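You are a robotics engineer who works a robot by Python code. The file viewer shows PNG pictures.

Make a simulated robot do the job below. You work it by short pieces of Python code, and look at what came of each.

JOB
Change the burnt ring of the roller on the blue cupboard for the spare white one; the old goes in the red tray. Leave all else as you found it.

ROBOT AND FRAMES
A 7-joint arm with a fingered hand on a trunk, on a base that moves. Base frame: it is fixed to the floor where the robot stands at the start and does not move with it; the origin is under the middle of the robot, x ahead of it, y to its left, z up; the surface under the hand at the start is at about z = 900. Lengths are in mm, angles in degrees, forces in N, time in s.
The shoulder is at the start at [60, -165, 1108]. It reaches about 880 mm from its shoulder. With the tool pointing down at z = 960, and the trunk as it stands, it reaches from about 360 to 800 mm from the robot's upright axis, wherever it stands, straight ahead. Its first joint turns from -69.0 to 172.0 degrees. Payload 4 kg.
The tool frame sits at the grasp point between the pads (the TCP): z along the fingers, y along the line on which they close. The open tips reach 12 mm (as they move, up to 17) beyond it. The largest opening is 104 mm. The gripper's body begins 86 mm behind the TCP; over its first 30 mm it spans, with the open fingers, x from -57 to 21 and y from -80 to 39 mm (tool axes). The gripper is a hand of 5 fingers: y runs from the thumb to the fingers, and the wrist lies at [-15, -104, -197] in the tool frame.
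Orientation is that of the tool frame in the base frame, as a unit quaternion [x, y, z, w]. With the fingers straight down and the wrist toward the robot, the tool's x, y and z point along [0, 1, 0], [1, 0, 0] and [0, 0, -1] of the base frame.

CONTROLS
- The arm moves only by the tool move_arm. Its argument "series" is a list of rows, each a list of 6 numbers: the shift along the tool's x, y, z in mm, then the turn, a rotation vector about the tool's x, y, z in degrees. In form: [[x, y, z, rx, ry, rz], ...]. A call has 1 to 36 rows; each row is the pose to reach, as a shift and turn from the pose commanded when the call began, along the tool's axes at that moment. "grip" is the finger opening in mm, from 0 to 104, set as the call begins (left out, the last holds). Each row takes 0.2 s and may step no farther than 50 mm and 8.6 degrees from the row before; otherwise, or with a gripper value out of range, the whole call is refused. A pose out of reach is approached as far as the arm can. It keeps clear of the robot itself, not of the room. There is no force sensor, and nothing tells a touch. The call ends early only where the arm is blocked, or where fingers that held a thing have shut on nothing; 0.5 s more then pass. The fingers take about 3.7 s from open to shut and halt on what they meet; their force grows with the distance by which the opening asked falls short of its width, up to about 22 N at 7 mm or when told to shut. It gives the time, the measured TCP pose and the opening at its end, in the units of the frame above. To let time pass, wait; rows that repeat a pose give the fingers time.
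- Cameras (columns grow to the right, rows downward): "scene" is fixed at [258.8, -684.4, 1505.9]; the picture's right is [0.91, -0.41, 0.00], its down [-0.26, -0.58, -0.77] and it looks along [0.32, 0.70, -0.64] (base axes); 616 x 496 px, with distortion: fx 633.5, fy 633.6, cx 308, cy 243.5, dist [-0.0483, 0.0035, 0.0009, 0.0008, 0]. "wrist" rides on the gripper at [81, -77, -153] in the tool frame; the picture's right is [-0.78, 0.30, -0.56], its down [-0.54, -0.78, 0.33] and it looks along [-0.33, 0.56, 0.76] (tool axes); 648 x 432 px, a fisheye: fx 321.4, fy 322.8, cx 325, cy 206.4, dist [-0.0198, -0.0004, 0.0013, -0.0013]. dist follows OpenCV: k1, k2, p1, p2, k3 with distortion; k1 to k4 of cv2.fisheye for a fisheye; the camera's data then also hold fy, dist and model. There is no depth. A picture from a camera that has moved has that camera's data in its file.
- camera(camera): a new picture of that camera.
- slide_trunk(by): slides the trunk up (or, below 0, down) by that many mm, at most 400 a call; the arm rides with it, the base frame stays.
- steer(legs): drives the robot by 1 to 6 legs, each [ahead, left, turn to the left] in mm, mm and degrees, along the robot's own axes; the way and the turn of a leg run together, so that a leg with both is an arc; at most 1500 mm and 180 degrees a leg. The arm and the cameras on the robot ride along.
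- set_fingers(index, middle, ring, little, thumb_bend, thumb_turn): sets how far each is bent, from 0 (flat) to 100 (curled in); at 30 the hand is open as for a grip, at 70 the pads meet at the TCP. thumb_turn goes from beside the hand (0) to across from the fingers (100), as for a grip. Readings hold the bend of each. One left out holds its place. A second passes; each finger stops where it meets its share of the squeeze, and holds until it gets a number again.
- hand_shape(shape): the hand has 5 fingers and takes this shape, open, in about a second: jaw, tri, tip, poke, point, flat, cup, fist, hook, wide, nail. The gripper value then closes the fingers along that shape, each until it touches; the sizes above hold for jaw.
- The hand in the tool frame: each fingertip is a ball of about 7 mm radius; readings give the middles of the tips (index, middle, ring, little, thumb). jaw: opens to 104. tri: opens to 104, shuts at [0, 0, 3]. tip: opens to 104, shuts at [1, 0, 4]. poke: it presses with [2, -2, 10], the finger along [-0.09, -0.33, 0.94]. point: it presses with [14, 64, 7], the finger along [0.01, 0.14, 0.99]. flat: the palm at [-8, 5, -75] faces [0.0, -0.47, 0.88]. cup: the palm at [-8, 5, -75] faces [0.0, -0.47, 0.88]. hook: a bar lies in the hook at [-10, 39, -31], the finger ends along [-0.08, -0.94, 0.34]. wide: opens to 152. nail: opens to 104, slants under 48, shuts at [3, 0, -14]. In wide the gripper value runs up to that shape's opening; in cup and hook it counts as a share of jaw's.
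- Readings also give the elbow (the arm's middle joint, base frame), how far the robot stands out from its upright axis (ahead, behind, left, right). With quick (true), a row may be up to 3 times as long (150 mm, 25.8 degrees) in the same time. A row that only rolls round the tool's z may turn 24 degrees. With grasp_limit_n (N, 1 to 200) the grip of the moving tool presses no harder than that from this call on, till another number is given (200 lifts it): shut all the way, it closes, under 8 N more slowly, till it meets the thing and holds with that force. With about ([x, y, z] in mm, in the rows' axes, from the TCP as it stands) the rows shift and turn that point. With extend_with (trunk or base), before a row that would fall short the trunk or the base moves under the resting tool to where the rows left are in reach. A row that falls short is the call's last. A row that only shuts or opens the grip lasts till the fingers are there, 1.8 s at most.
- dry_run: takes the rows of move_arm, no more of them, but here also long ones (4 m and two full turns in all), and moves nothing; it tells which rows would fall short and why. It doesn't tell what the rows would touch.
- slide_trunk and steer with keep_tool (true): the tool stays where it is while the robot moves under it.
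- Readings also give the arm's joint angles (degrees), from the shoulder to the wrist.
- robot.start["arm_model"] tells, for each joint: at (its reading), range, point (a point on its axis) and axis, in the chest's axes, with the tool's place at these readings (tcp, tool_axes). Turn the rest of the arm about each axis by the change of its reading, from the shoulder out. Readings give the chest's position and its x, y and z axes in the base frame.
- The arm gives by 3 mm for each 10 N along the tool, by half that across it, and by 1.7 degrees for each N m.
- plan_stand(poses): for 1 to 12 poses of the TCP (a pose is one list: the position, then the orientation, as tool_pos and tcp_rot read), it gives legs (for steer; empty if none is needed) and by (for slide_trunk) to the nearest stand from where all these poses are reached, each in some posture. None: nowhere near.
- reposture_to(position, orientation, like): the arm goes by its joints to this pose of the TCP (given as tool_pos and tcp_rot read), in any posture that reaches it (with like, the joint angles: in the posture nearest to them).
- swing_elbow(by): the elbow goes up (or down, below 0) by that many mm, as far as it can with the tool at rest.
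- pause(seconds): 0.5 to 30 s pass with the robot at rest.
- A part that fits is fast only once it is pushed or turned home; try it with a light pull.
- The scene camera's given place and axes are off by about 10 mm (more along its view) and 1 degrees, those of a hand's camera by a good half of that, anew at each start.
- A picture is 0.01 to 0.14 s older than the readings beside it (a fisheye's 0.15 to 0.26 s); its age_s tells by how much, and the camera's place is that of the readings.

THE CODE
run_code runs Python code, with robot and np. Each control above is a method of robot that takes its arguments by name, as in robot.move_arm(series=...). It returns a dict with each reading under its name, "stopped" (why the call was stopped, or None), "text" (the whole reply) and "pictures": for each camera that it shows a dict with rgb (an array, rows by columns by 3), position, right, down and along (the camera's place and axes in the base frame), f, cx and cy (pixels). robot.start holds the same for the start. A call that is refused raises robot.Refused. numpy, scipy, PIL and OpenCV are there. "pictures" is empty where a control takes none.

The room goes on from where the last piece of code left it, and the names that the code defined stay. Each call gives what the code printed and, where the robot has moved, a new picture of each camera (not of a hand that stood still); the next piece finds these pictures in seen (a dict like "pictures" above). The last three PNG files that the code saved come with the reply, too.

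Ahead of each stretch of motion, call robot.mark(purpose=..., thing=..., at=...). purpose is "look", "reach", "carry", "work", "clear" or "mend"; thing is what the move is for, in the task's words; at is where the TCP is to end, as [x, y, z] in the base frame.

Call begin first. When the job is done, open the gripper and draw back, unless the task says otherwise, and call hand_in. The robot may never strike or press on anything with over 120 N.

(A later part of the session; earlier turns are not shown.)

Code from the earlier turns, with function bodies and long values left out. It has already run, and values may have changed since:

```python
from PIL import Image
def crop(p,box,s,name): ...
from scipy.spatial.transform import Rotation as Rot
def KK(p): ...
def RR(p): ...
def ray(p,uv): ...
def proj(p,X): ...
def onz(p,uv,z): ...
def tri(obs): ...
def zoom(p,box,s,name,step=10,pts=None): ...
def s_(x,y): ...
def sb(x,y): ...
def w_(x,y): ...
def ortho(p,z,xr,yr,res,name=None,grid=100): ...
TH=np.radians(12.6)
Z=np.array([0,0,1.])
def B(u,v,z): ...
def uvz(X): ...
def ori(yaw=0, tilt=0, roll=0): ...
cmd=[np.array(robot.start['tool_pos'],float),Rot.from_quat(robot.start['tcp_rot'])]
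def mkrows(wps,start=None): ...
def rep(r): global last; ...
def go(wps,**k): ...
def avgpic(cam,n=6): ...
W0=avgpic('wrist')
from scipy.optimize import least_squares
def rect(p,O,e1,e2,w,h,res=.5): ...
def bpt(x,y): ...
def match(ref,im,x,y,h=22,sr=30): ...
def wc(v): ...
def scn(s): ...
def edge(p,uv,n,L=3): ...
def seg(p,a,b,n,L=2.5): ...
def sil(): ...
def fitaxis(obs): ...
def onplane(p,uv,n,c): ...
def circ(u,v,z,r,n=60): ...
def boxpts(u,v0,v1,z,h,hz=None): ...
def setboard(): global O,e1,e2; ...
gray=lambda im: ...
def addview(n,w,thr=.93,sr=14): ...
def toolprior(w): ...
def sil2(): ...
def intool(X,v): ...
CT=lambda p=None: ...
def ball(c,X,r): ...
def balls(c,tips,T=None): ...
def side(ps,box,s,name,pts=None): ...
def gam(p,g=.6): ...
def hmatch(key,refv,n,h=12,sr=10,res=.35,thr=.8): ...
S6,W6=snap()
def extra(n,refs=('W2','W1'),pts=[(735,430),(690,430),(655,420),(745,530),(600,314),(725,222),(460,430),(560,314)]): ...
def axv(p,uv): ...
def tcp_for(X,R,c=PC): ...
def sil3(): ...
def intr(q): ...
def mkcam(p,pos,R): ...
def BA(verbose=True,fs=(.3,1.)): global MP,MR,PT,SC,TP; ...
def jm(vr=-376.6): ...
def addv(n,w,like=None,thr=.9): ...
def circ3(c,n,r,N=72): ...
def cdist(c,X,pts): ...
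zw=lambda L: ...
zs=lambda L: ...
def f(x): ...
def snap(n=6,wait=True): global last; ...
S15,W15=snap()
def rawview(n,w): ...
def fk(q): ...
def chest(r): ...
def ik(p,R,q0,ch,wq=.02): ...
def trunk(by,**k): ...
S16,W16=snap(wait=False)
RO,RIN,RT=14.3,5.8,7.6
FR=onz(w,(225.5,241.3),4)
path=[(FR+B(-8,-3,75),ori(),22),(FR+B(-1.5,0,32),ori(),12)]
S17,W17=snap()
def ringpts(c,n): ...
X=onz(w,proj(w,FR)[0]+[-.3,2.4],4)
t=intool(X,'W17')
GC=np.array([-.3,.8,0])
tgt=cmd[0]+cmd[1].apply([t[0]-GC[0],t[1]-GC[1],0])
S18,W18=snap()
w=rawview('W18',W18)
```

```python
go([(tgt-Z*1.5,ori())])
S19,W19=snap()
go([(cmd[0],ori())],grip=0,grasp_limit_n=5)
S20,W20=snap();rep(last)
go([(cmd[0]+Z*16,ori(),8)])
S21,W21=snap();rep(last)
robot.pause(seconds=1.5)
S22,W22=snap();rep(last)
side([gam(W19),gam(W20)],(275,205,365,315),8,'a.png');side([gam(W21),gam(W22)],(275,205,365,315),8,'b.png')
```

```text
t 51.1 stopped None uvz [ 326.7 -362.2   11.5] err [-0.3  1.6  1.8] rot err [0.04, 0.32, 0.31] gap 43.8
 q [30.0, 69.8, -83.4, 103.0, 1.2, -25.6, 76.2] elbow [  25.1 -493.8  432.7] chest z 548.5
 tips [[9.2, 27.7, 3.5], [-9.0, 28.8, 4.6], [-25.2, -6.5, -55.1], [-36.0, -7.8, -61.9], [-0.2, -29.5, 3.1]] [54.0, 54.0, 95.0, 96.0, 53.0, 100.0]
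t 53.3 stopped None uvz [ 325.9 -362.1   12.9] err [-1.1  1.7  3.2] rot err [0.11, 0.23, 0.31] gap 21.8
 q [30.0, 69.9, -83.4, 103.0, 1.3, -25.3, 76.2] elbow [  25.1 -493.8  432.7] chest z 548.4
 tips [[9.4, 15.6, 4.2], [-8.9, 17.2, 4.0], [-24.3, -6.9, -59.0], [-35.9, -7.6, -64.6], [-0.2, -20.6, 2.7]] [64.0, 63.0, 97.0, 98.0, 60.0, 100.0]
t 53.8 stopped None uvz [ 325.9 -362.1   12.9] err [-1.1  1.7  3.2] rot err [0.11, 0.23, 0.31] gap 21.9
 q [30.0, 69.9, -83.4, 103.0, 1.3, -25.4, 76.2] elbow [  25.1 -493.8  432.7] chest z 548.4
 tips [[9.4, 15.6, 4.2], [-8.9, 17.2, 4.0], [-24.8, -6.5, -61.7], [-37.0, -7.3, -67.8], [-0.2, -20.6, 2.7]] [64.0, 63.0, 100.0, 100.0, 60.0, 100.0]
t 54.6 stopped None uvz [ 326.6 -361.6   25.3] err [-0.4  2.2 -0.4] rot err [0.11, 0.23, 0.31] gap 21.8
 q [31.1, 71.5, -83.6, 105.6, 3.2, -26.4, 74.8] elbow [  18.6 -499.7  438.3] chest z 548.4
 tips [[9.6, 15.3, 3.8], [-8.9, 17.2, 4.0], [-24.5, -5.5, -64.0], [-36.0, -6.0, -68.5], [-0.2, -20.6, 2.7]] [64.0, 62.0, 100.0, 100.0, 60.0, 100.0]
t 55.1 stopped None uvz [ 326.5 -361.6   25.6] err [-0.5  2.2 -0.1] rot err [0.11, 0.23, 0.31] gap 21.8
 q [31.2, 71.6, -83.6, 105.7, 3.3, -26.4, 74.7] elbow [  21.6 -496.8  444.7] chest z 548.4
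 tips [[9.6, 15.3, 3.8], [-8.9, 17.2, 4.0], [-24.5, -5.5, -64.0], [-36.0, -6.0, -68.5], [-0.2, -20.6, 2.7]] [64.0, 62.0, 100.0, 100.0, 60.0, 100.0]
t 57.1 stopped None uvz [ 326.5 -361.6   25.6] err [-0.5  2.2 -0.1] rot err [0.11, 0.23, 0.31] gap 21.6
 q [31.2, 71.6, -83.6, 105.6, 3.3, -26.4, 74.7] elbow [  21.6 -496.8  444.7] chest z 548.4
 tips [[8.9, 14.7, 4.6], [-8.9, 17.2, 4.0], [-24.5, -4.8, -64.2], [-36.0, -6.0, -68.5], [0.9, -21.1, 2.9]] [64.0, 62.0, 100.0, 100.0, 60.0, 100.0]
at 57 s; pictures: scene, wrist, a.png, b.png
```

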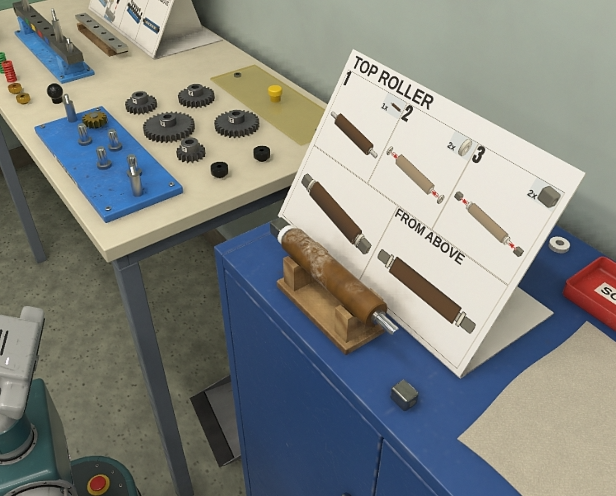

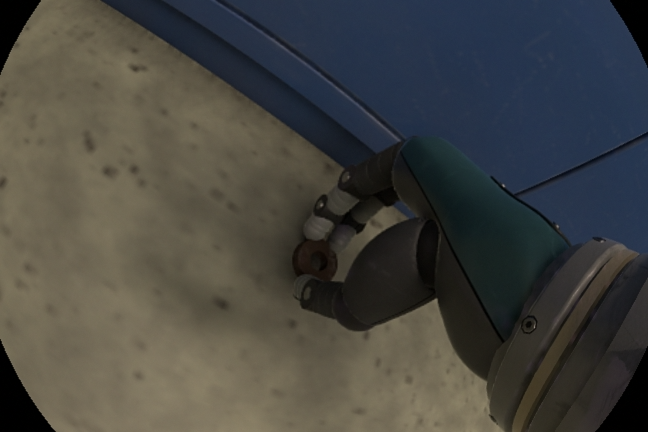

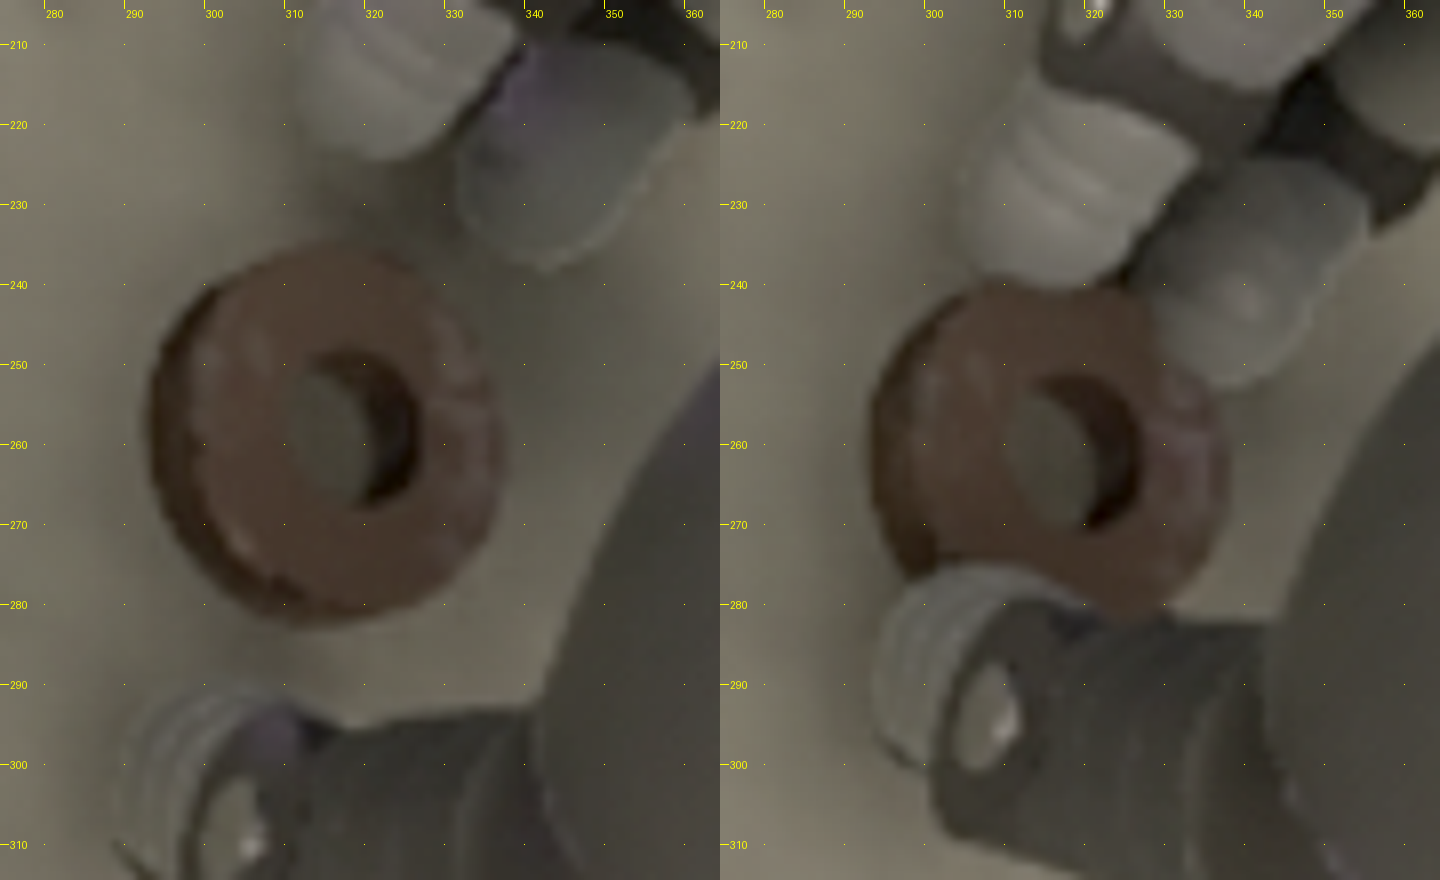

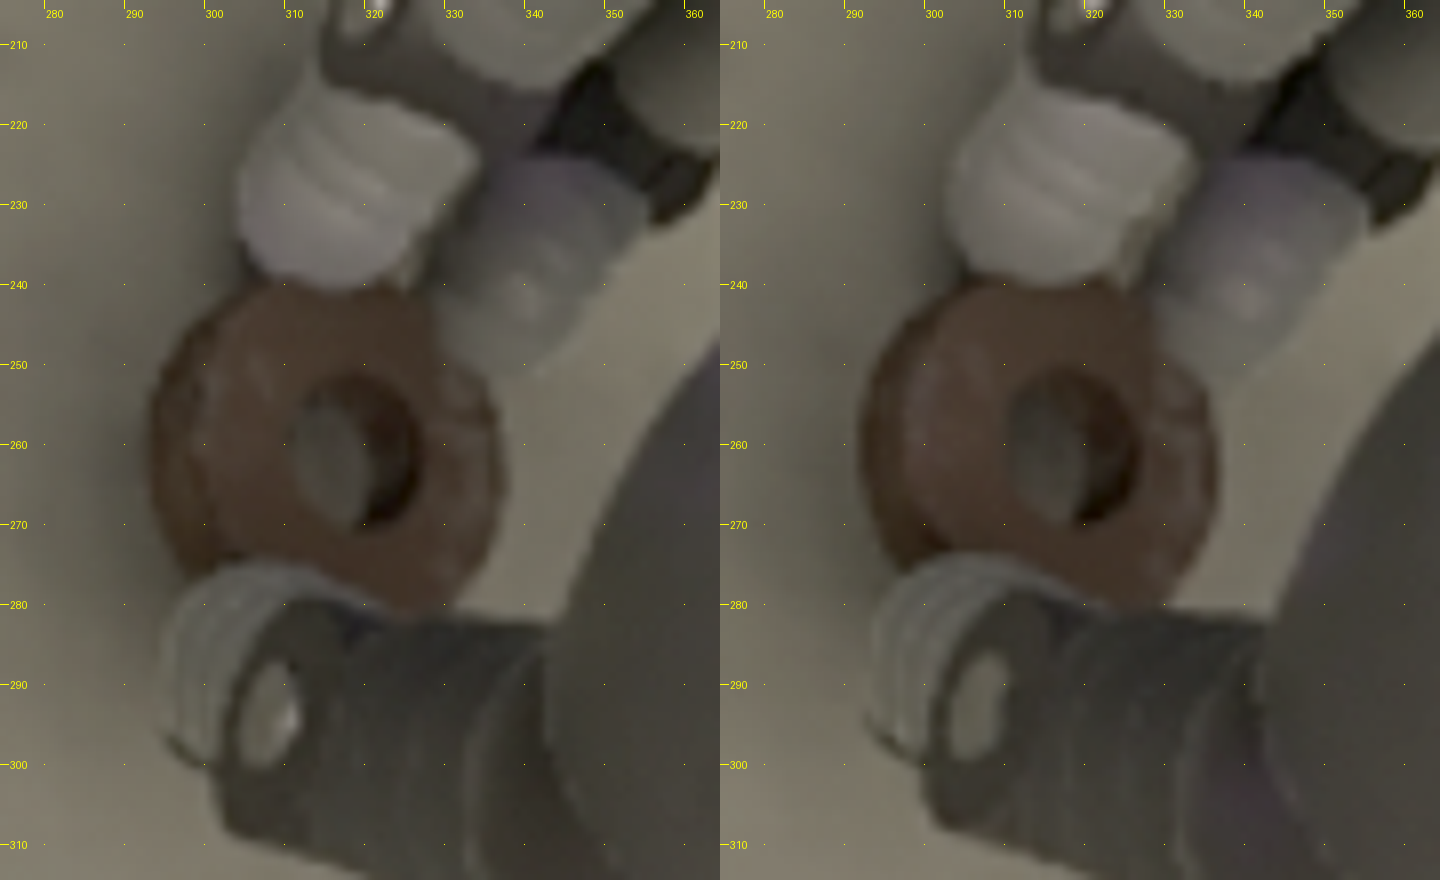

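```python
def shift(a,b,box):
    A=gray(a['rgb']).astype(np.float32);Bq=gray(b['rgb']).astype(np.float32)
    x=(box[0]+box[2])//2;y=(box[1]+box[3])//2;s,u,v=match(A,Bq,x,y,(box[2]-box[0])//2,8);return round(float(s),2),round(float(u-x),2),round(float(v-y),2)
Ws=[W21,W22]
for i in range(3):
    robot.pause(seconds=1.5);s_,w_=snap();Ws.append(w_);print(last['clock'],last['finger_gap'],w_['tips'][[0,1,4]].tolist())
for w_ in Ws: print(shift(W21,w_,(304,247,332,275)),shift(W21,w_,(300,212,328,240)),shift(W21,w_,(295,282,321,308)))
side([gam(x) for x in Ws[2:]],(280,205,360,315),6,'b.png')
```

```text
59.1 21.6 [[8.9, 14.7, 4.6], [-8.9, 17.2, 4.0], [0.9, -21.1, 2.9]]
61.1 19.6 [[8.9, 14.7, 4.6], [-8.9, 17.2, 4.0], [0.0, -21.0, 2.6]]
63.1 0.0 [[9.1, 2.4, 4.5], [-7.9, 3.5, 4.2], [0.0, -5.9, 3.1]]
(0.99, -0.01, -0.36) (0.99, -0.09, -0.17) (1.0, 0.05, -0.07)
(0.93, -0.76, -0.8) (0.98, -1.0, -0.78) (0.98, -1.6, -1.32)
(0.92, -0.59, -0.54) (0.98, -1.0, -0.78) (0.98, -1.19, -1.05)
(0.98, -0.2, -0.13) (0.98, -0.58, -0.04) (0.99, 0.27, -0.35)
(0.56, 1.16, 3.75) (0.0, 0.0, 0.0) (0.0, 0.0, 0.0)
at 63 s; pictures: scene, wrist, b.png
```

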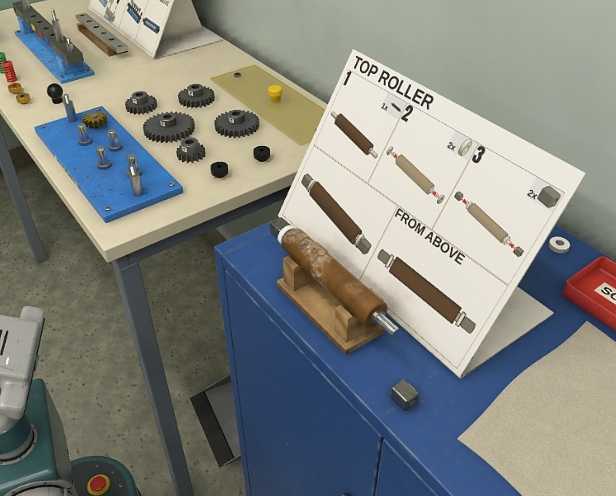

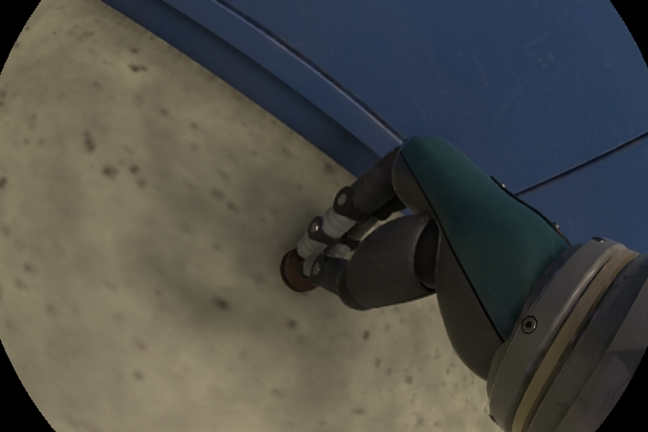

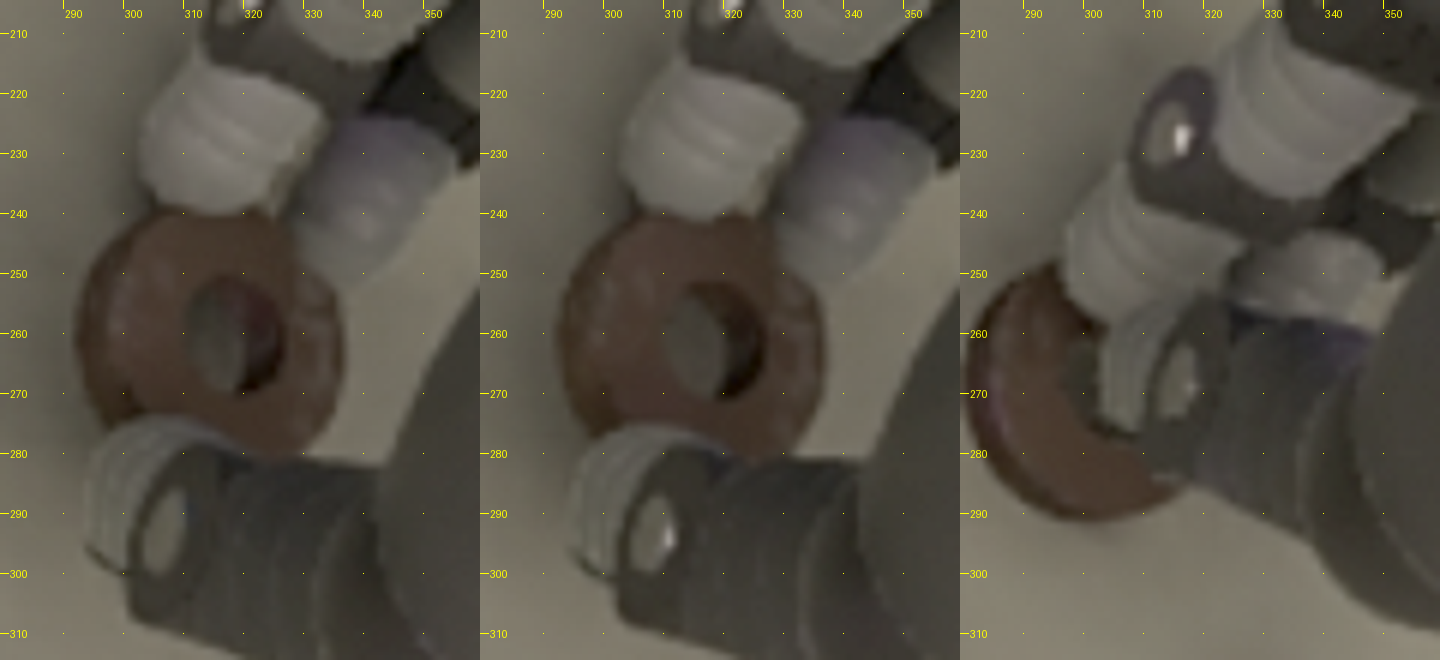

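```python
rep(robot.hand_shape(shape='nail'))
go([(cmd[0],ori())],grip=39)
S23,W23=snap();rep(last)
w=rawview('W23',W23)
side([gam(W23)],(260,190,380,330),7,'b.png',[np.vstack([balls(CT(),W23['tips'])])])
```

```text
t 64.0 stopped None uvz [ 326.6 -361.6   25.6] err [-0.4  2.1 -0.1] rot err [0.11, 0.23, 0.31] gap 95.3
 q [31.2, 71.6, -83.6, 105.6, 3.3, -26.4, 74.7] elbow [  21.6 -496.8  444.7] chest z 548.4
 tips [[2.2, 58.0, 2.3], [-9.3, -5.5, -44.4], [-24.8, -7.2, -56.9], [-37.1, -6.7, -64.1], [1.4, -53.3, 3.1]] [31.0, 91.0, 96.0, 97.0, 32.0, 99.0]
t 65.8 stopped None uvz [ 326.5 -361.7   25.6] err [-0.5  2.1 -0.1] rot err [0.11, 0.23, 0.31] gap 40.1
 q [31.2, 71.6, -83.6, 105.6, 3.3, -26.4, 74.7] elbow [  21.6 -496.8  444.7] chest z 548.4
 tips [[0.9, 27.0, -13.9], [-9.3, -4.0, -47.8], [-24.9, -6.9, -54.5], [-35.8, -8.2, -61.6], [0.3, -27.5, -15.0]] [65.0, 93.0, 95.0, 96.0, 44.0, 100.0]
t 66.3 stopped None uvz [ 326.5 -361.6   25.6] err [-0.5  2.2 -0.1] rot err [0.11, 0.23, 0.31] gap 38.8
 q [31.2, 71.6, -83.6, 105.6, 3.3, -26.4, 74.7] elbow [  21.6 -496.8  444.7] chest z 548.4
 tips [[0.9, 27.0, -13.9], [-8.6, -3.4, -47.3], [-24.9, -6.9, -54.5], [-35.8, -8.2, -61.6], [0.3, -27.5, -15.0]] [65.0, 93.0, 95.0, 96.0, 44.0, 100.0]
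at 66 s; pictures: scene, wrist, b.png
```

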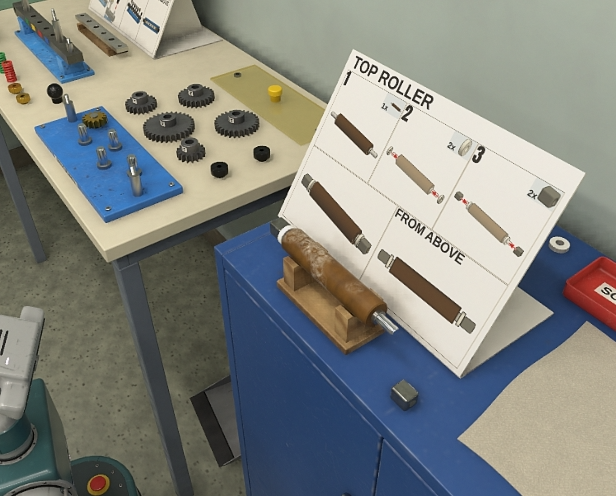

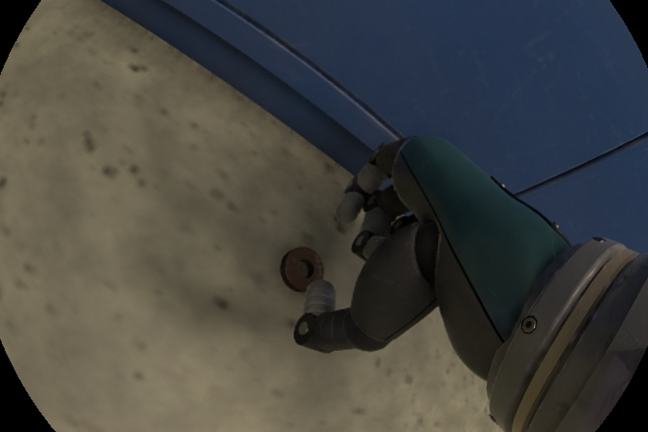

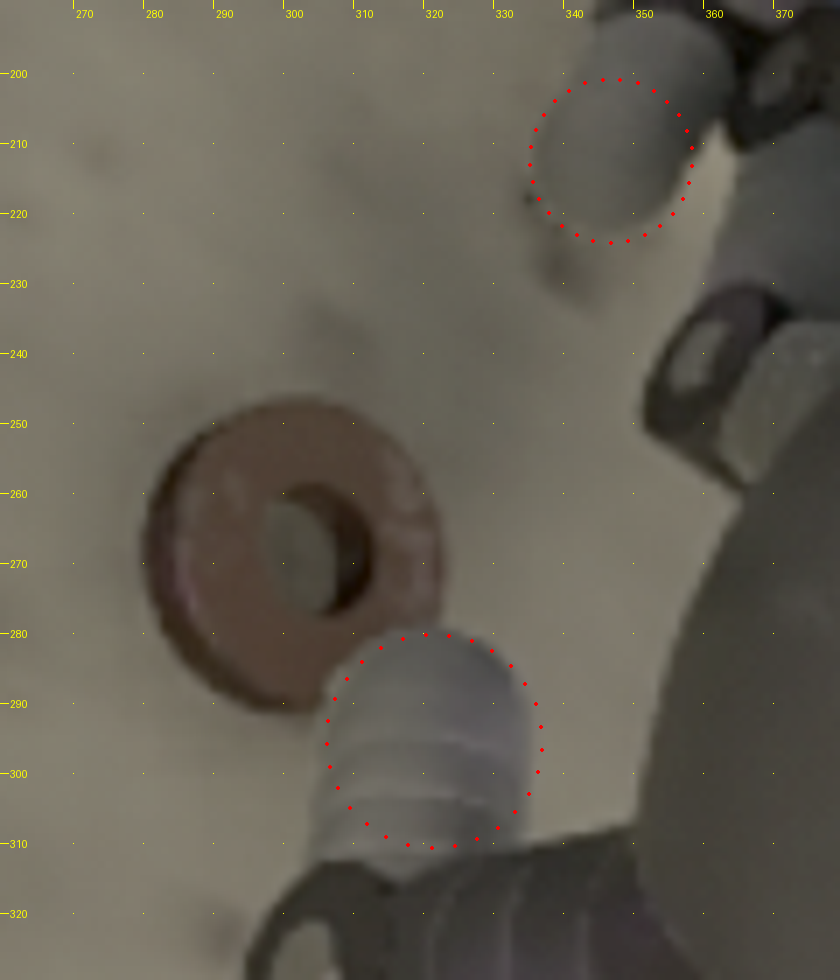

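```python
from scipy.spatial import ConvexHull
def ringfit(c,X0,n,masks=(),free=None,L=3,ro=14.1,hole=True,ming=1.5):
    # fit centre (in the plane across n, or along given free directions) of the ring to the outline in picture c
    n=np.array(n,float)/np.linalg.norm(n);X=np.array(X0,float)
    if free is None:
        a=np.cross(n,[.3,.5,.1]);a/=np.linalg.norm(a);free=[a,np.cross(n,a)]
    free=np.array(free)
    for it in range(4):
        Q=np.vstack([circ3(X+n*(RT/2-.3),n,ro,60),circ3(X-n*(RT/2-.3),n,ro,60)]);q=proj(c,Q);h=ConvexHull(q).vertices;qs=q[h];Qs=Q[h]
        d1=np.roll(qs,-1,0)-qs;d1/=np.linalg.norm(d1,axis=1)[:,None];tg=d1+np.roll(d1,1,0);nn=np.c_[tg[:,1],-tg[:,0]];nn/=np.linalg.norm(nn,axis=1)[:,None]
        keep=[];E=[]
        for i in range(len(qs)):
            if any(np.linalg.norm(qs[i]-m[:2])<m[2] for m in masks): continue
            e,g=edge(c,qs[i],nn[i],L if it==0 else 1.5)
            if g>ming: keep.append(i);E.append(e)
        E=np.array(E)
        s=least_squares(lambda x:((proj(c,Qs[keep]+x@free)-E)*nn[keep]).sum(1),np.zeros(len(free))+.01,loss='soft_l1',f_scale=.3,diff_step=1e-3,x_scale=1.)
        X=X+s.x@free
    return X,round(float(np.sqrt(np.mean(s.fun**2))),2),len(keep)
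X,e,k=ringfit(w,onz(w,(301.5,269),3.8),Z);t=intool(X,'W23');print(t,e,k)
tgt=cmd[0]+cmd[1].apply([t[0]-.6,t[1]-.2,0]);tgt[2]=-6.3
go([(tgt+Z*8,ori(),8),(tgt,ori(),2.7)])
S24,W24=snap();rep(last)
w=rawview('W24',W24)
X2,e,k=ringfit(w,X,Z,masks=[(321,296,18)]);print(intool(X2,'W24'),e,k)
side([gam(W24)],(280,190,380,330),7,'b.png',[np.vstack([proj(w,ringpts(X2,Z)),balls(CT(),W24['tips'])])])
```

```text
[-0.3 -3.6 21.8] 0.53 61
t 67.9 stopped None uvz [ 322.3 -363.7   -4.8] err [-0.9  1.   1.5] rot err [0.11, 0.23, 0.31] gap 38.8
 q [26.8, 68.2, -81.5, 100.2, -2.2, -24.1, 78.2] elbow [  22.5 -490.3  420. ] chest z 548.4
 tips [[0.9, 27.0, -13.9], [-8.6, -3.4, -47.3], [-24.9, -6.9, -54.5], [-35.8, -8.2, -61.6], [0.3, -27.5, -15.0]] [65.0, 93.0, 95.0, 96.0, 44.0, 100.0]
t 68.4 stopped None uvz [ 322.4 -363.7   -4.7] err [-0.8  0.9  1.6] rot err [0.11, 0.23, 0.31] gap 38.8
 q [26.8, 68.2, -81.4, 100.2, -2.2, -24.1, 78.2] elbow [  22.5 -490.3  420. ] chest z 548.4
 tips [[0.9, 27.0, -13.9], [-8.6, -3.4, -47.3], [-24.9, -6.9, -54.5], [-35.8, -8.2, -61.6], [0.3, -27.5, -15.0]] [65.0, 93.0, 95.0, 96.0, 44.0, 100.0]
[ 1.3  0.2 -9.6] 0.51 62
at 68 s; pictures: scene, wrist, b.png
```

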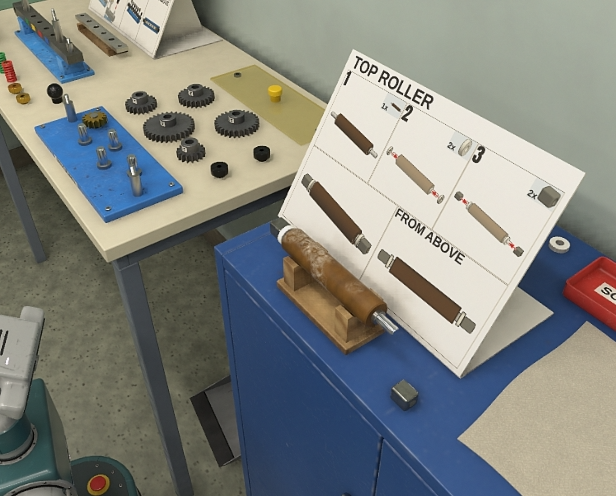

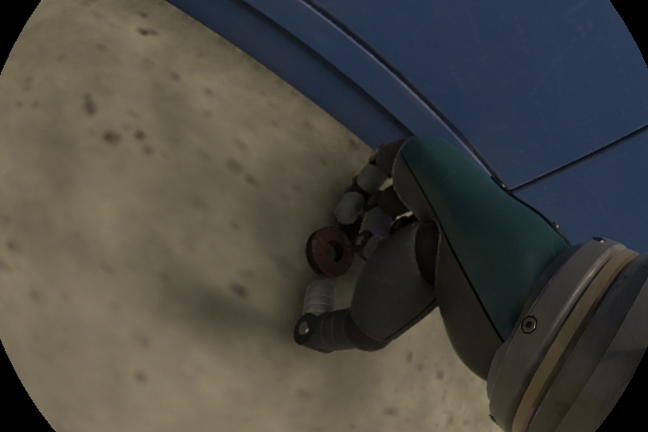

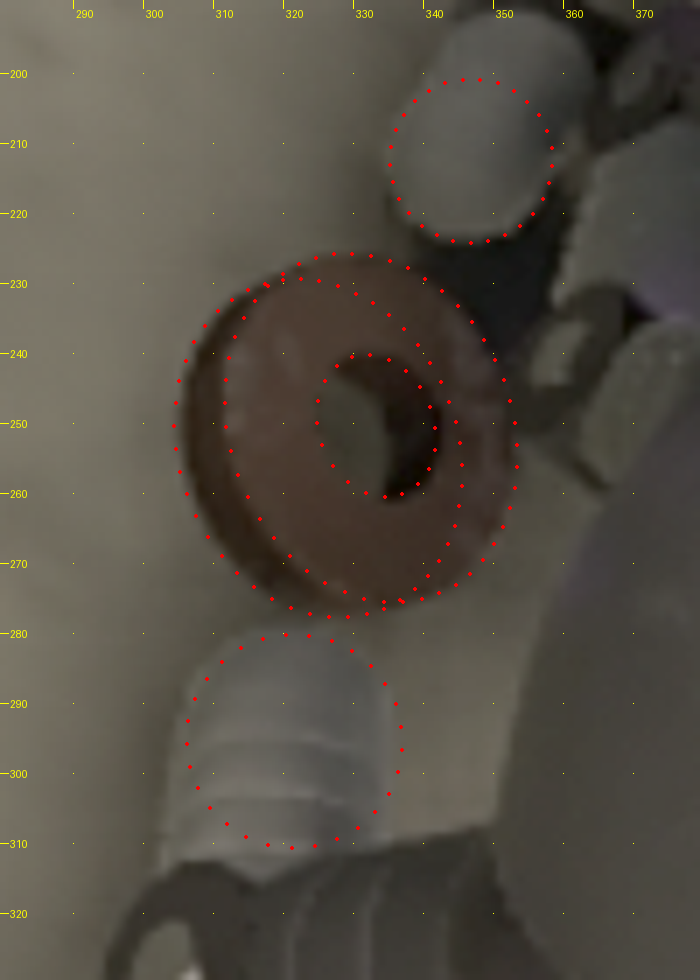

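```python
go([(tgt+B(0,.6,-2),ori())])
S25,W25=snap();rep(last)
go([(cmd[0],ori())],grip=0,grasp_limit_n=5)
S26,W26=snap();rep(last)
go([(cmd[0]+Z*16,ori(),8)])
Ws=[]
for i in range(4):
    if i: robot.pause(seconds=1.5)
    s_,w_=snap();Ws.append(w_);print(last['clock'],last['finger_gap'],w_['tips'][[0,4]].tolist(),shift(Ws[0],w_,(319,236,347,264)))
side([gam(W25),gam(W26)],(290,200,380,320),8,'a.png');side([gam(Ws[0]),gam(Ws[-1])],(290,200,380,320),8,'b.png')
```

```text
t 68.9 stopped None uvz [ 322.3 -362.8   -7. ] err [-0.9  1.3  1.3] rot err [0.02, 0.16, 0.31] gap 38.7
 q [26.4, 68.0, -81.2, 100.1, -2.6, -24.2, 78.5] elbow [  22.  -487.6  417.4] chest z 548.5
 tips [[0.9, 27.0, -13.9], [-8.6, -3.4, -47.3], [-24.9, -6.9, -54.5], [-35.8, -8.2, -61.6], [0.3, -27.5, -15.0]] [65.0, 93.0, 95.0, 96.0, 44.0, 100.0]
t 69.4 stopped None uvz [ 322.7 -362.8   -7. ] err [-0.5  1.2  1.3] rot err [0.0, 0.0, 0.31] gap 38.6
 q [26.4, 68.0, -81.1, 100.0, -2.7, -24.1, 78.6] elbow [  22.  -487.6  417.4] chest z 548.5
 tips [[0.7, 25.8, -14.7], [-8.6, -3.4, -47.3], [-24.9, -6.9, -54.5], [-35.8, -8.2, -61.6], [0.3, -27.5, -15.0]] [66.0, 93.0, 95.0, 96.0, 44.0, 100.0]
t 70.9 stopped None uvz [ 322.2 -362.3   -7.4] err [-1.   1.7  0.9] rot err [0.18, 0.14, 0.31] gap 23.9
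 q [26.5, 67.9, -81.2, 100.0, -2.5, -24.2, 78.4] elbow [  22.  -487.6  417.4] chest z 548.4
 tips [[1.6, 19.6, -13.4], [-9.0, -4.3, -50.9], [-24.8, -6.5, -60.1], [-35.8, -7.6, -64.8], [1.8, -21.4, -15.1]] [72.0, 96.0, 98.0, 99.0, 50.0, 100.0]
t 71.4 stopped None uvz [ 322.1 -362.5   -7.2] err [-1.1  1.5  1.1] rot err [0.18, 0.14, 0.31] gap 23.6
 q [26.4, 67.9, -81.2, 100.1, -2.6, -24.2, 78.5] elbow [  22.  -487.6  417.4] chest z 548.5
 tips [[3.0, 19.7, -13.5], [-9.2, -4.3, -56.8], [-23.9, -6.9, -62.9], [-36.3, -6.8, -67.9], [1.6, -20.3, -15.1]] [72.0, 99.0, 100.0, 100.0, 50.0, 100.0]
t 72.3 stopped None uvz [ 322.  -362.2    8.4] err [-1.2  1.9  0.7] rot err [0.11, 0.23, 0.31] gap 22.9
 q [28.0, 69.8, -81.8, 102.9, 0.1, -25.3, 76.6] elbow [  17.6 -494.2  428.9] chest z 548.4
 tips [[2.8, 19.7, -12.7], [-8.8, -3.7, -57.0], [-24.6, -5.5, -63.5], [-37.0, -6.5, -69.0], [1.6, -20.3, -15.1]] [72.0, 100.0, 100.0, 100.0, 50.0, 100.0]
72.8 22.9 [[2.8, 19.7, -12.7], [1.6, -20.3, -15.1]] (0.99, -0.12, 0.12)
74.8 22.9 [[2.8, 19.7, -12.7], [1.6, -20.3, -15.1]] (0.99, -0.11, 0.13)
76.9 22.9 [[1.9, 17.4, -12.5], [1.6, -20.3, -15.1]] (0.99, -0.12, 0.15)
78.9 22.9 [[1.9, 17.4, -12.5], [1.6, -20.3, -15.1]] (0.99, -0.09, 0.18)
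at 79 s; pictures: scene, wrist, a.png, b.png
```

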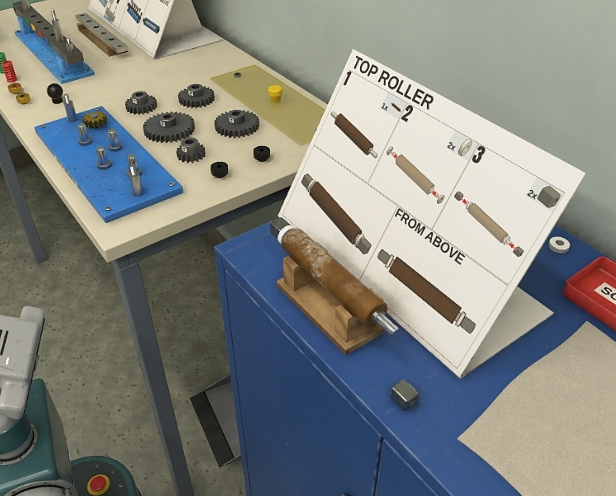

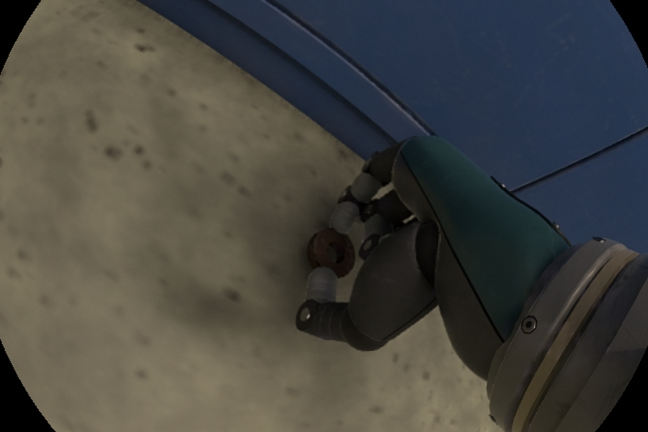

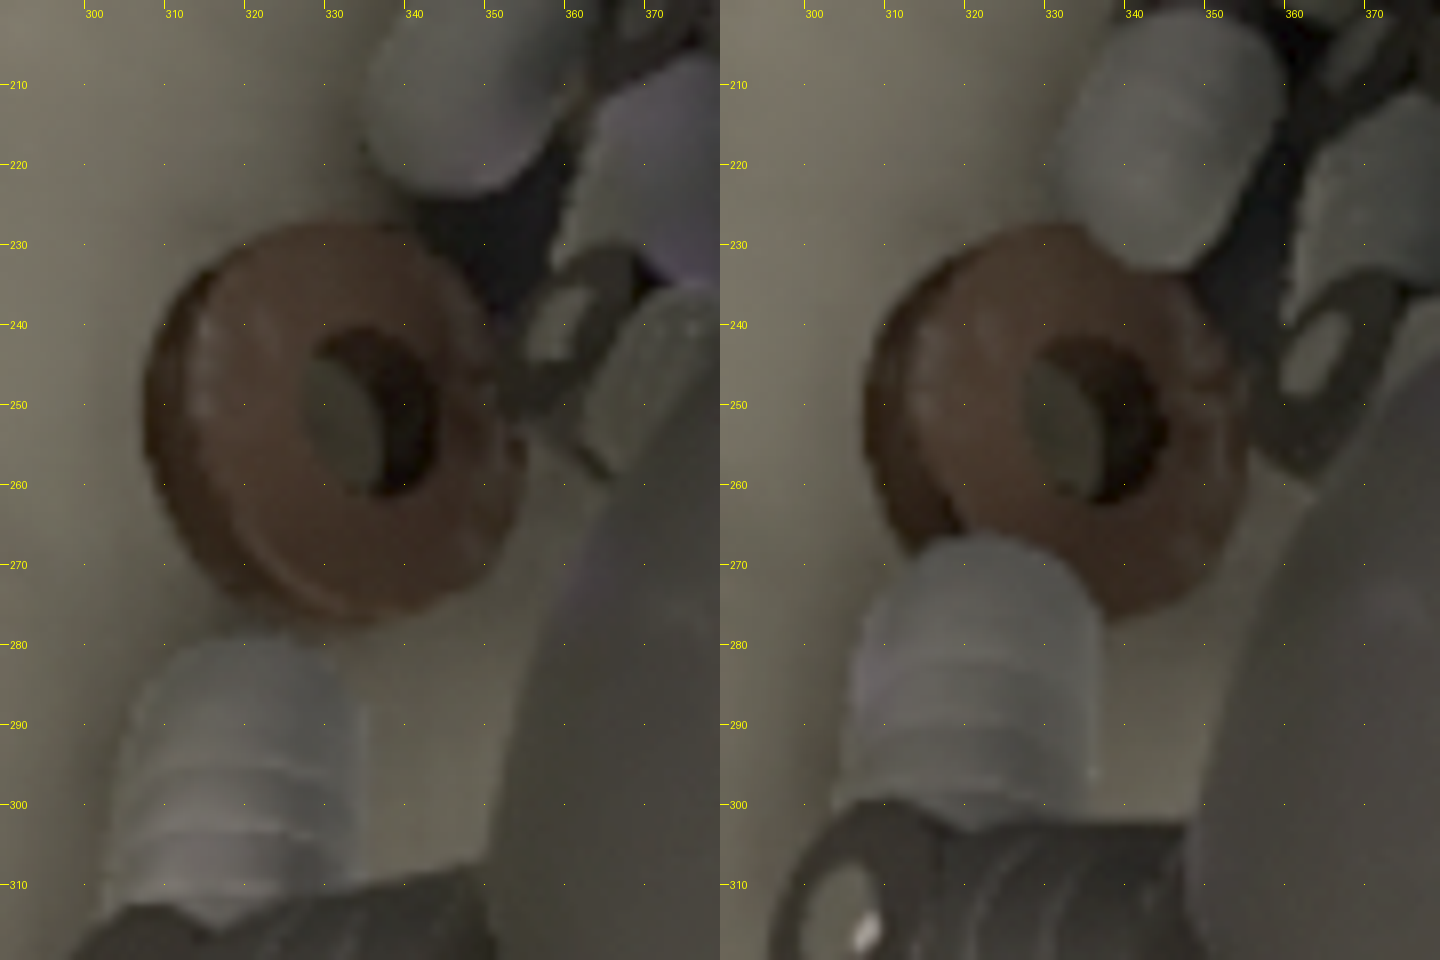

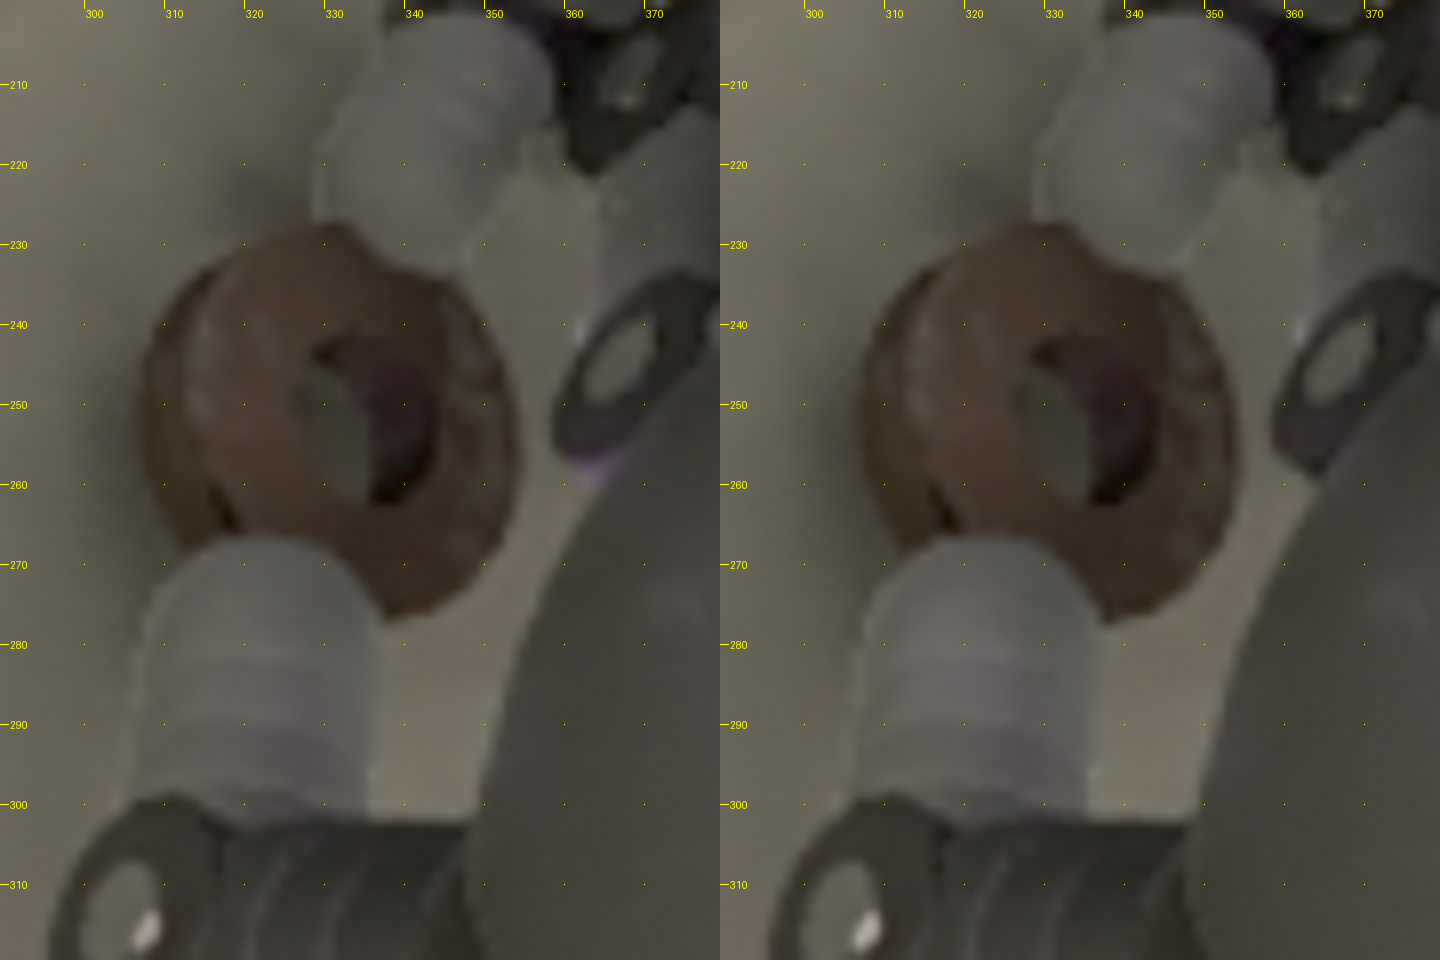

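```python
WREF=Ws[-1]
robot.mark(purpose='carry',thing='burnt ring',at=B(780,-520,905).tolist())
go([(cmd[0]+Z*20,ori(),10),(B(300,-372,110),ori(),20),(B(275,-385,215),ori(),22),(B(275,-385,230),ori(),15)])
def held():
    p=robot.camera(camera='wrist')['pictures']['wrist'];print('gap',last['finger_gap']);return last['finger_gap']>18 and not last['stopped']
if held(): trunk(400)
if held(): trunk(165)
path=[(B(285,-400,880),ori(),22),(B(320,-450,985),ori(),26),(B(400,-500,1025),ori(),26),(B(470,-530,1030),ori(),20)]
if held():
    print(robot.dry_run(series=mkrows(path)[0])['text']); go(path)
S27,W27=snap()
w0=wc('W0');print('wall foot',[uvz(onz(w0,u,0)) for u in ((50,167),(95,187))])
Image.fromarray(gam(W0,.7)['rgb'][100:260,0:160]).resize((800,800),Image.BICUBIC).save('a.png')
side([gam(WREF),gam(W27)],(290,200,380,320),6,'b.png')
```

```text
t 81.9 stopped None uvz [ 273.  -382.9  230.5] err [-2.   2.1  0.5] rot err [0.11, 0.23, 0.47] gap 22.8
 q [41.2, 103.8, -74.9, 134.5, 43.0, -28.7, 46.6] elbow [ -88.8 -493.4  592.7] chest z 545.5
 tips [[2.8, 18.9, -12.8], [-8.8, -3.7, -57.0], [-24.6, -5.5, -63.5], [-37.0, -6.5, -69.0], [1.6, -20.3, -15.1]] [72.0, 100.0, 100.0, 100.0, 50.0, 100.0]
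gap 22.8
t 87.2 stopped None uvz [ 274.  -383.4  631.6] err [-1.   1.6  1.6] rot err [0.2, 0.3, 0.31] gap 22.8
 q [41.7, 103.5, -75.3, 134.5, 42.7, -29.0, 47.0] elbow [ -86.3 -492.5  996.5] chest z 948.2
 tips [[2.8, 18.9, -12.8], [-8.8, -3.7, -57.0], [-24.6, -5.5, -63.5], [-37.0, -6.5, -69.0], [1.6, -20.3, -15.1]] [72.0, 100.0, 100.0, 100.0, 50.0, 100.0]
gap 22.8
t 90.0 stopped None uvz [ 274.8 -384.4  794.7] err [-0.2  0.6 -0.3] rot err [0.2, 0.3, 0.31] gap 22.8
 q [42.3, 103.4, -76.1, 134.5, 42.4, -29.1, 47.0] elbow [ -85.5 -494.  1161.4] chest z 1112.8
 tips [[2.8, 18.9, -12.8], [-8.8, -3.7, -57.0], [-24.6, -5.5, -63.5], [-37.0, -6.5, -69.0], [1.6, -20.3, -15.1]] [72.0, 100.0, 100.0, 100.0, 50.0, 100.0]
gap 22.8
every row is in reach
fingertips at the last pose, as now bent (base frame): [[592.0, -405.0, 1043.0], [573.0, -422.0, 1087.0], [574.0, -438.0, 1094.0], [577.0, -450.0, 1099.0], [554.0, -415.0, 1045.0]]
t 94.5 stopped None uvz [ 471.2 -525.9 1029.3] err [ 1.2  4.1 -0.7] rot err [0.11, 0.23, 0.31] gap 22.8
 q [62.0, 64.0, -27.7, 85.1, 74.4, -87.7, -3.5] elbow [ 100.3 -503.3 1056.4] chest z 1112.9
 tips [[2.8, 18.9, -12.8], [-8.8, -3.7, -57.0], [-24.6, -5.5, -63.5], [-37.0, -6.5, -69.0], [1.6, -20.3, -15.1]] [72.0, 100.0, 100.0, 100.0, 50.0, 100.0]
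wall foot [array([833.1, 388.1,   0. ]), array([834.1, 160.8,   0. ])]
at 95 s; pictures: scene, wrist, a.png, b.png
```

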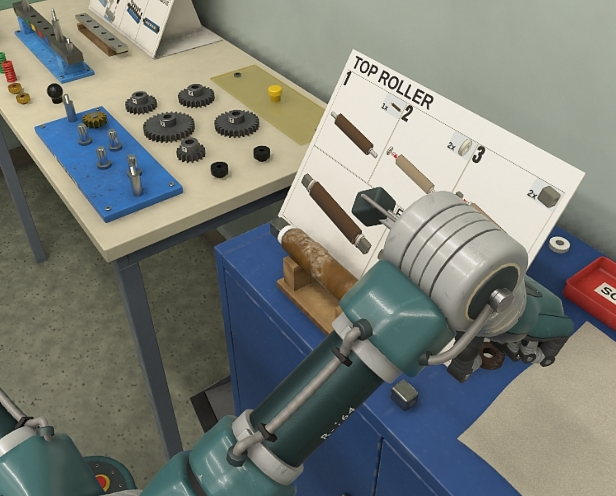

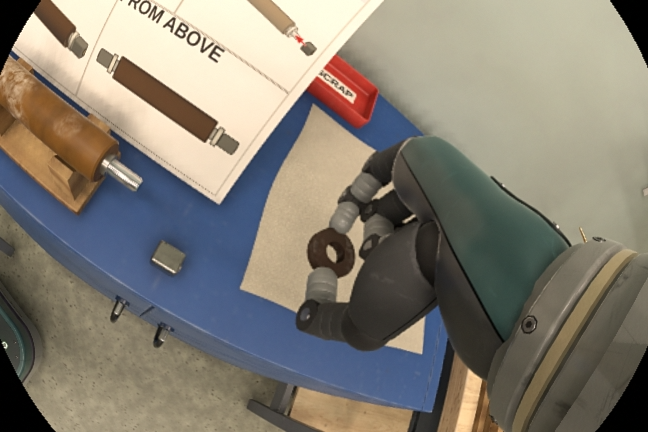

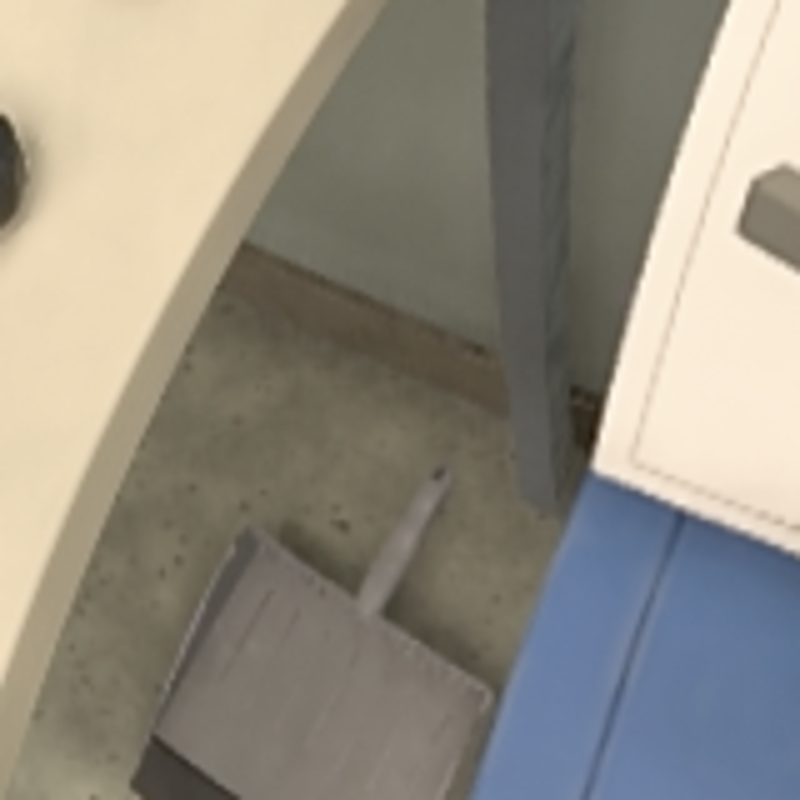

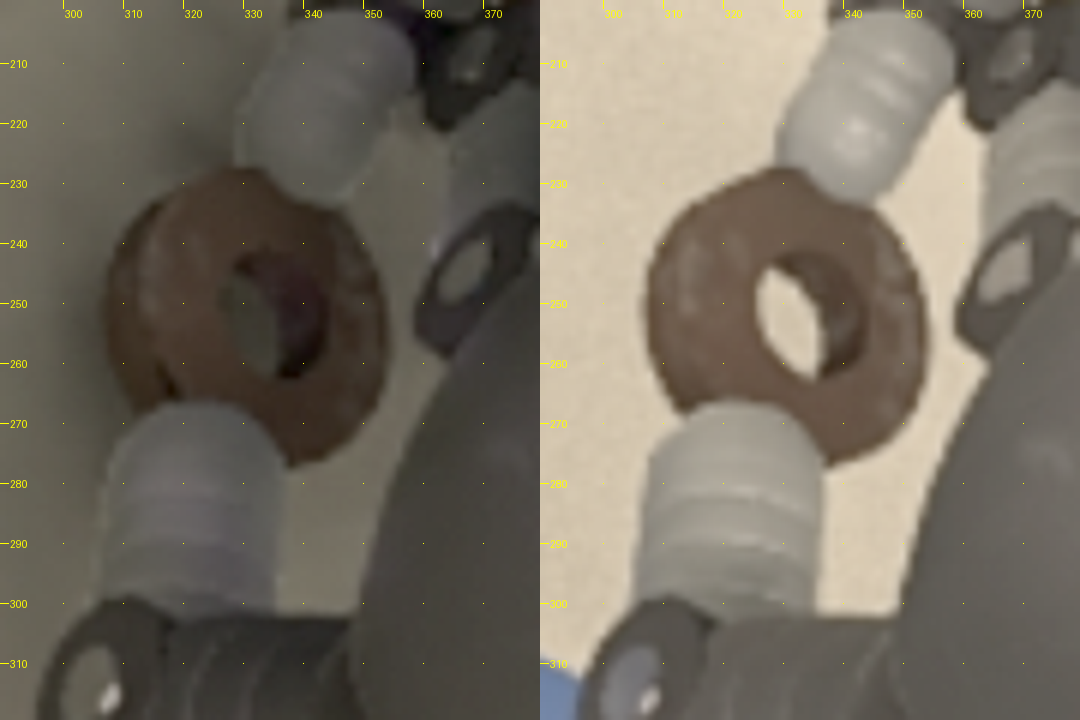

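```python
addv('W27',W27,'W2');w=wc('W27')
print('wall foot',[uvz(onz(w0,u,0)) for u in ((46,158),(100,183.5))])
w9=wc('W9')
for n,ob in dict(rimFL=[(SC,(565.7,281.5)),(w9,(421.5,72))],rimBL=[(SC,(602,256)),(w9,(424,45.5))],rimFR=[(w9,(525,56)),(w,(368,121))],rimBR=[(w9,(511,31)),(w,(378.5,90))],footFR=[(w9,(526,74)),(w,(360,127.5))]).items():
    X,e=tri(ob);print(n,uvz(X),e)
for z in (900,903): print('spare',uvz(onz(SC,(559.2,242),z+7.6)),'back edge',uvz(onz(SC,(580,243.5),z)),uvz(onz(w,(400,111),z)),uvz(onz(w9,(540,35),z)))
print('shelf',uvz(onz(w,(247,405),0)),uvz(onz(w,(251,399),0)),'cup corner',uvz(onz(w,(431,412),901)))
print('spare edge',uvz(tri([(SC,(569,246)),(wc('W12'),(402.5,68))])[0]))
def base_after(u,v,psi):
    h=TH+np.radians(psi);return (B(u,v,last['chest position'][2]),Rot.from_rotvec([0,0,h]).as_matrix())
ch2=base_after(120,-400,10);q=np.array(last['joint angles']);a,b,pts=fk(q);print('after drive',uvz(ch2[1]@a+ch2[0]),uvz(ch2[1]@pts[3]+ch2[0]))
for p,R in [(B(775,-580,990),ori(70,5)),(B(778,-515,900),ori(92,12)),(B(800,-480,960),ori(95,12)),(B(820,-390,950),ori(95,12)),(B(820,-390,895),ori(95,12))]:
    q,e,pts=ik(p,R,q,ch2);print(q,round(e,1),'elbow',uvz(pts[3]),'wrist',uvz(pts[5]))
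```

```text
W27 12 rms px 0.09 true [ 469.5 -526.5 1029.7] true-cmd [-0.5  3.5 -0.3] [0.1 0.1 0.3]
wall foot [array([860.3, 426.5,   0. ]), array([855.6, 147. ,   0. ])]
rimFL [ 735.2 -452.3  927.8] [0.7, 0.7]
rimBL [ 820.7 -450.1  926.5] [0.7, 0.7]
rimFR [ 745.4 -578.4  923.4] [0.5, 0.5]
rimBR [ 828.1 -576.7  924.2] [0.4, 0.4]
footFR [ 749.6 -578.7  899.4] [2.1, 2.1]
spare [ 819.  -385.7  907.6] back edge [ 850.6 -401.8  900. ] [ 865.2 -643.5  900. ] [ 860.3 -624.8  900. ]
spare [ 815.5 -387.5  910.6] back edge [ 846.9 -403.4  903. ] [ 860.1 -641.4  903. ] [ 853.1 -623.3  903. ]
shelf [ 290.9 -959.6    0. ] [ 319.7 -966.1    0. ] cup corner [ 412.9 -830.4  901. ]
spare edge [ 841.5 -392.2  892.1]
after drive [ 751.1 -699.9 1035.7] [ 401.7 -821.6 1056.5]
[ 69.7  43.1 -31.3  62.   86.  -99.4 -45.7] 0.0 elbow [ 485.4 -728.7 1041.9] wrist [ 769.4 -689.2 1185.1]
[  72.5   28.2  -37.7   38.2   85.1 -105.3  -70.5] 0.0 elbow [ 522.2 -646.2 1037.6] wrist [ 837.2 -617.5 1089.7]
[  90.1   15.2  -42.3    8.    80.6 -107.3  -82.7] 0.5 elbow [ 544.2 -567.  1129.9] wrist [ 864.  -579.3 1149.8]
[  89.7    7.3  -41.6    6.9   80.2 -100.   -78. ] 17.6 elbow [ 543.5 -520.2 1127.5] wrist [ 862.6 -492.3 1140.8]
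[ 85.    7.2 -42.    6.9  80.3 -96.2 -80.9] 17.6 elbow [ 543.5 -520.  1099.9] wrist [ 862.6 -492.  1087.1]
at 95 s; pictures: none, as the robot has not moved
```

```python
side([gam(S27)],(440,270,590,400),8,'a.png',[balls(SC,W27['tips'],TP['W27'])])
side([gam(S15)],(250,380,400,496),8,'b.png',[balls(SC,W15['tips'],TP['W15'])])
side([gam(S6)],(370,300,480,420),8,'c.png',[balls(SC,W6['tips'],TP['W6'])])
```

```text
at 95 s; pictures: a.png, b.png, c.png
```

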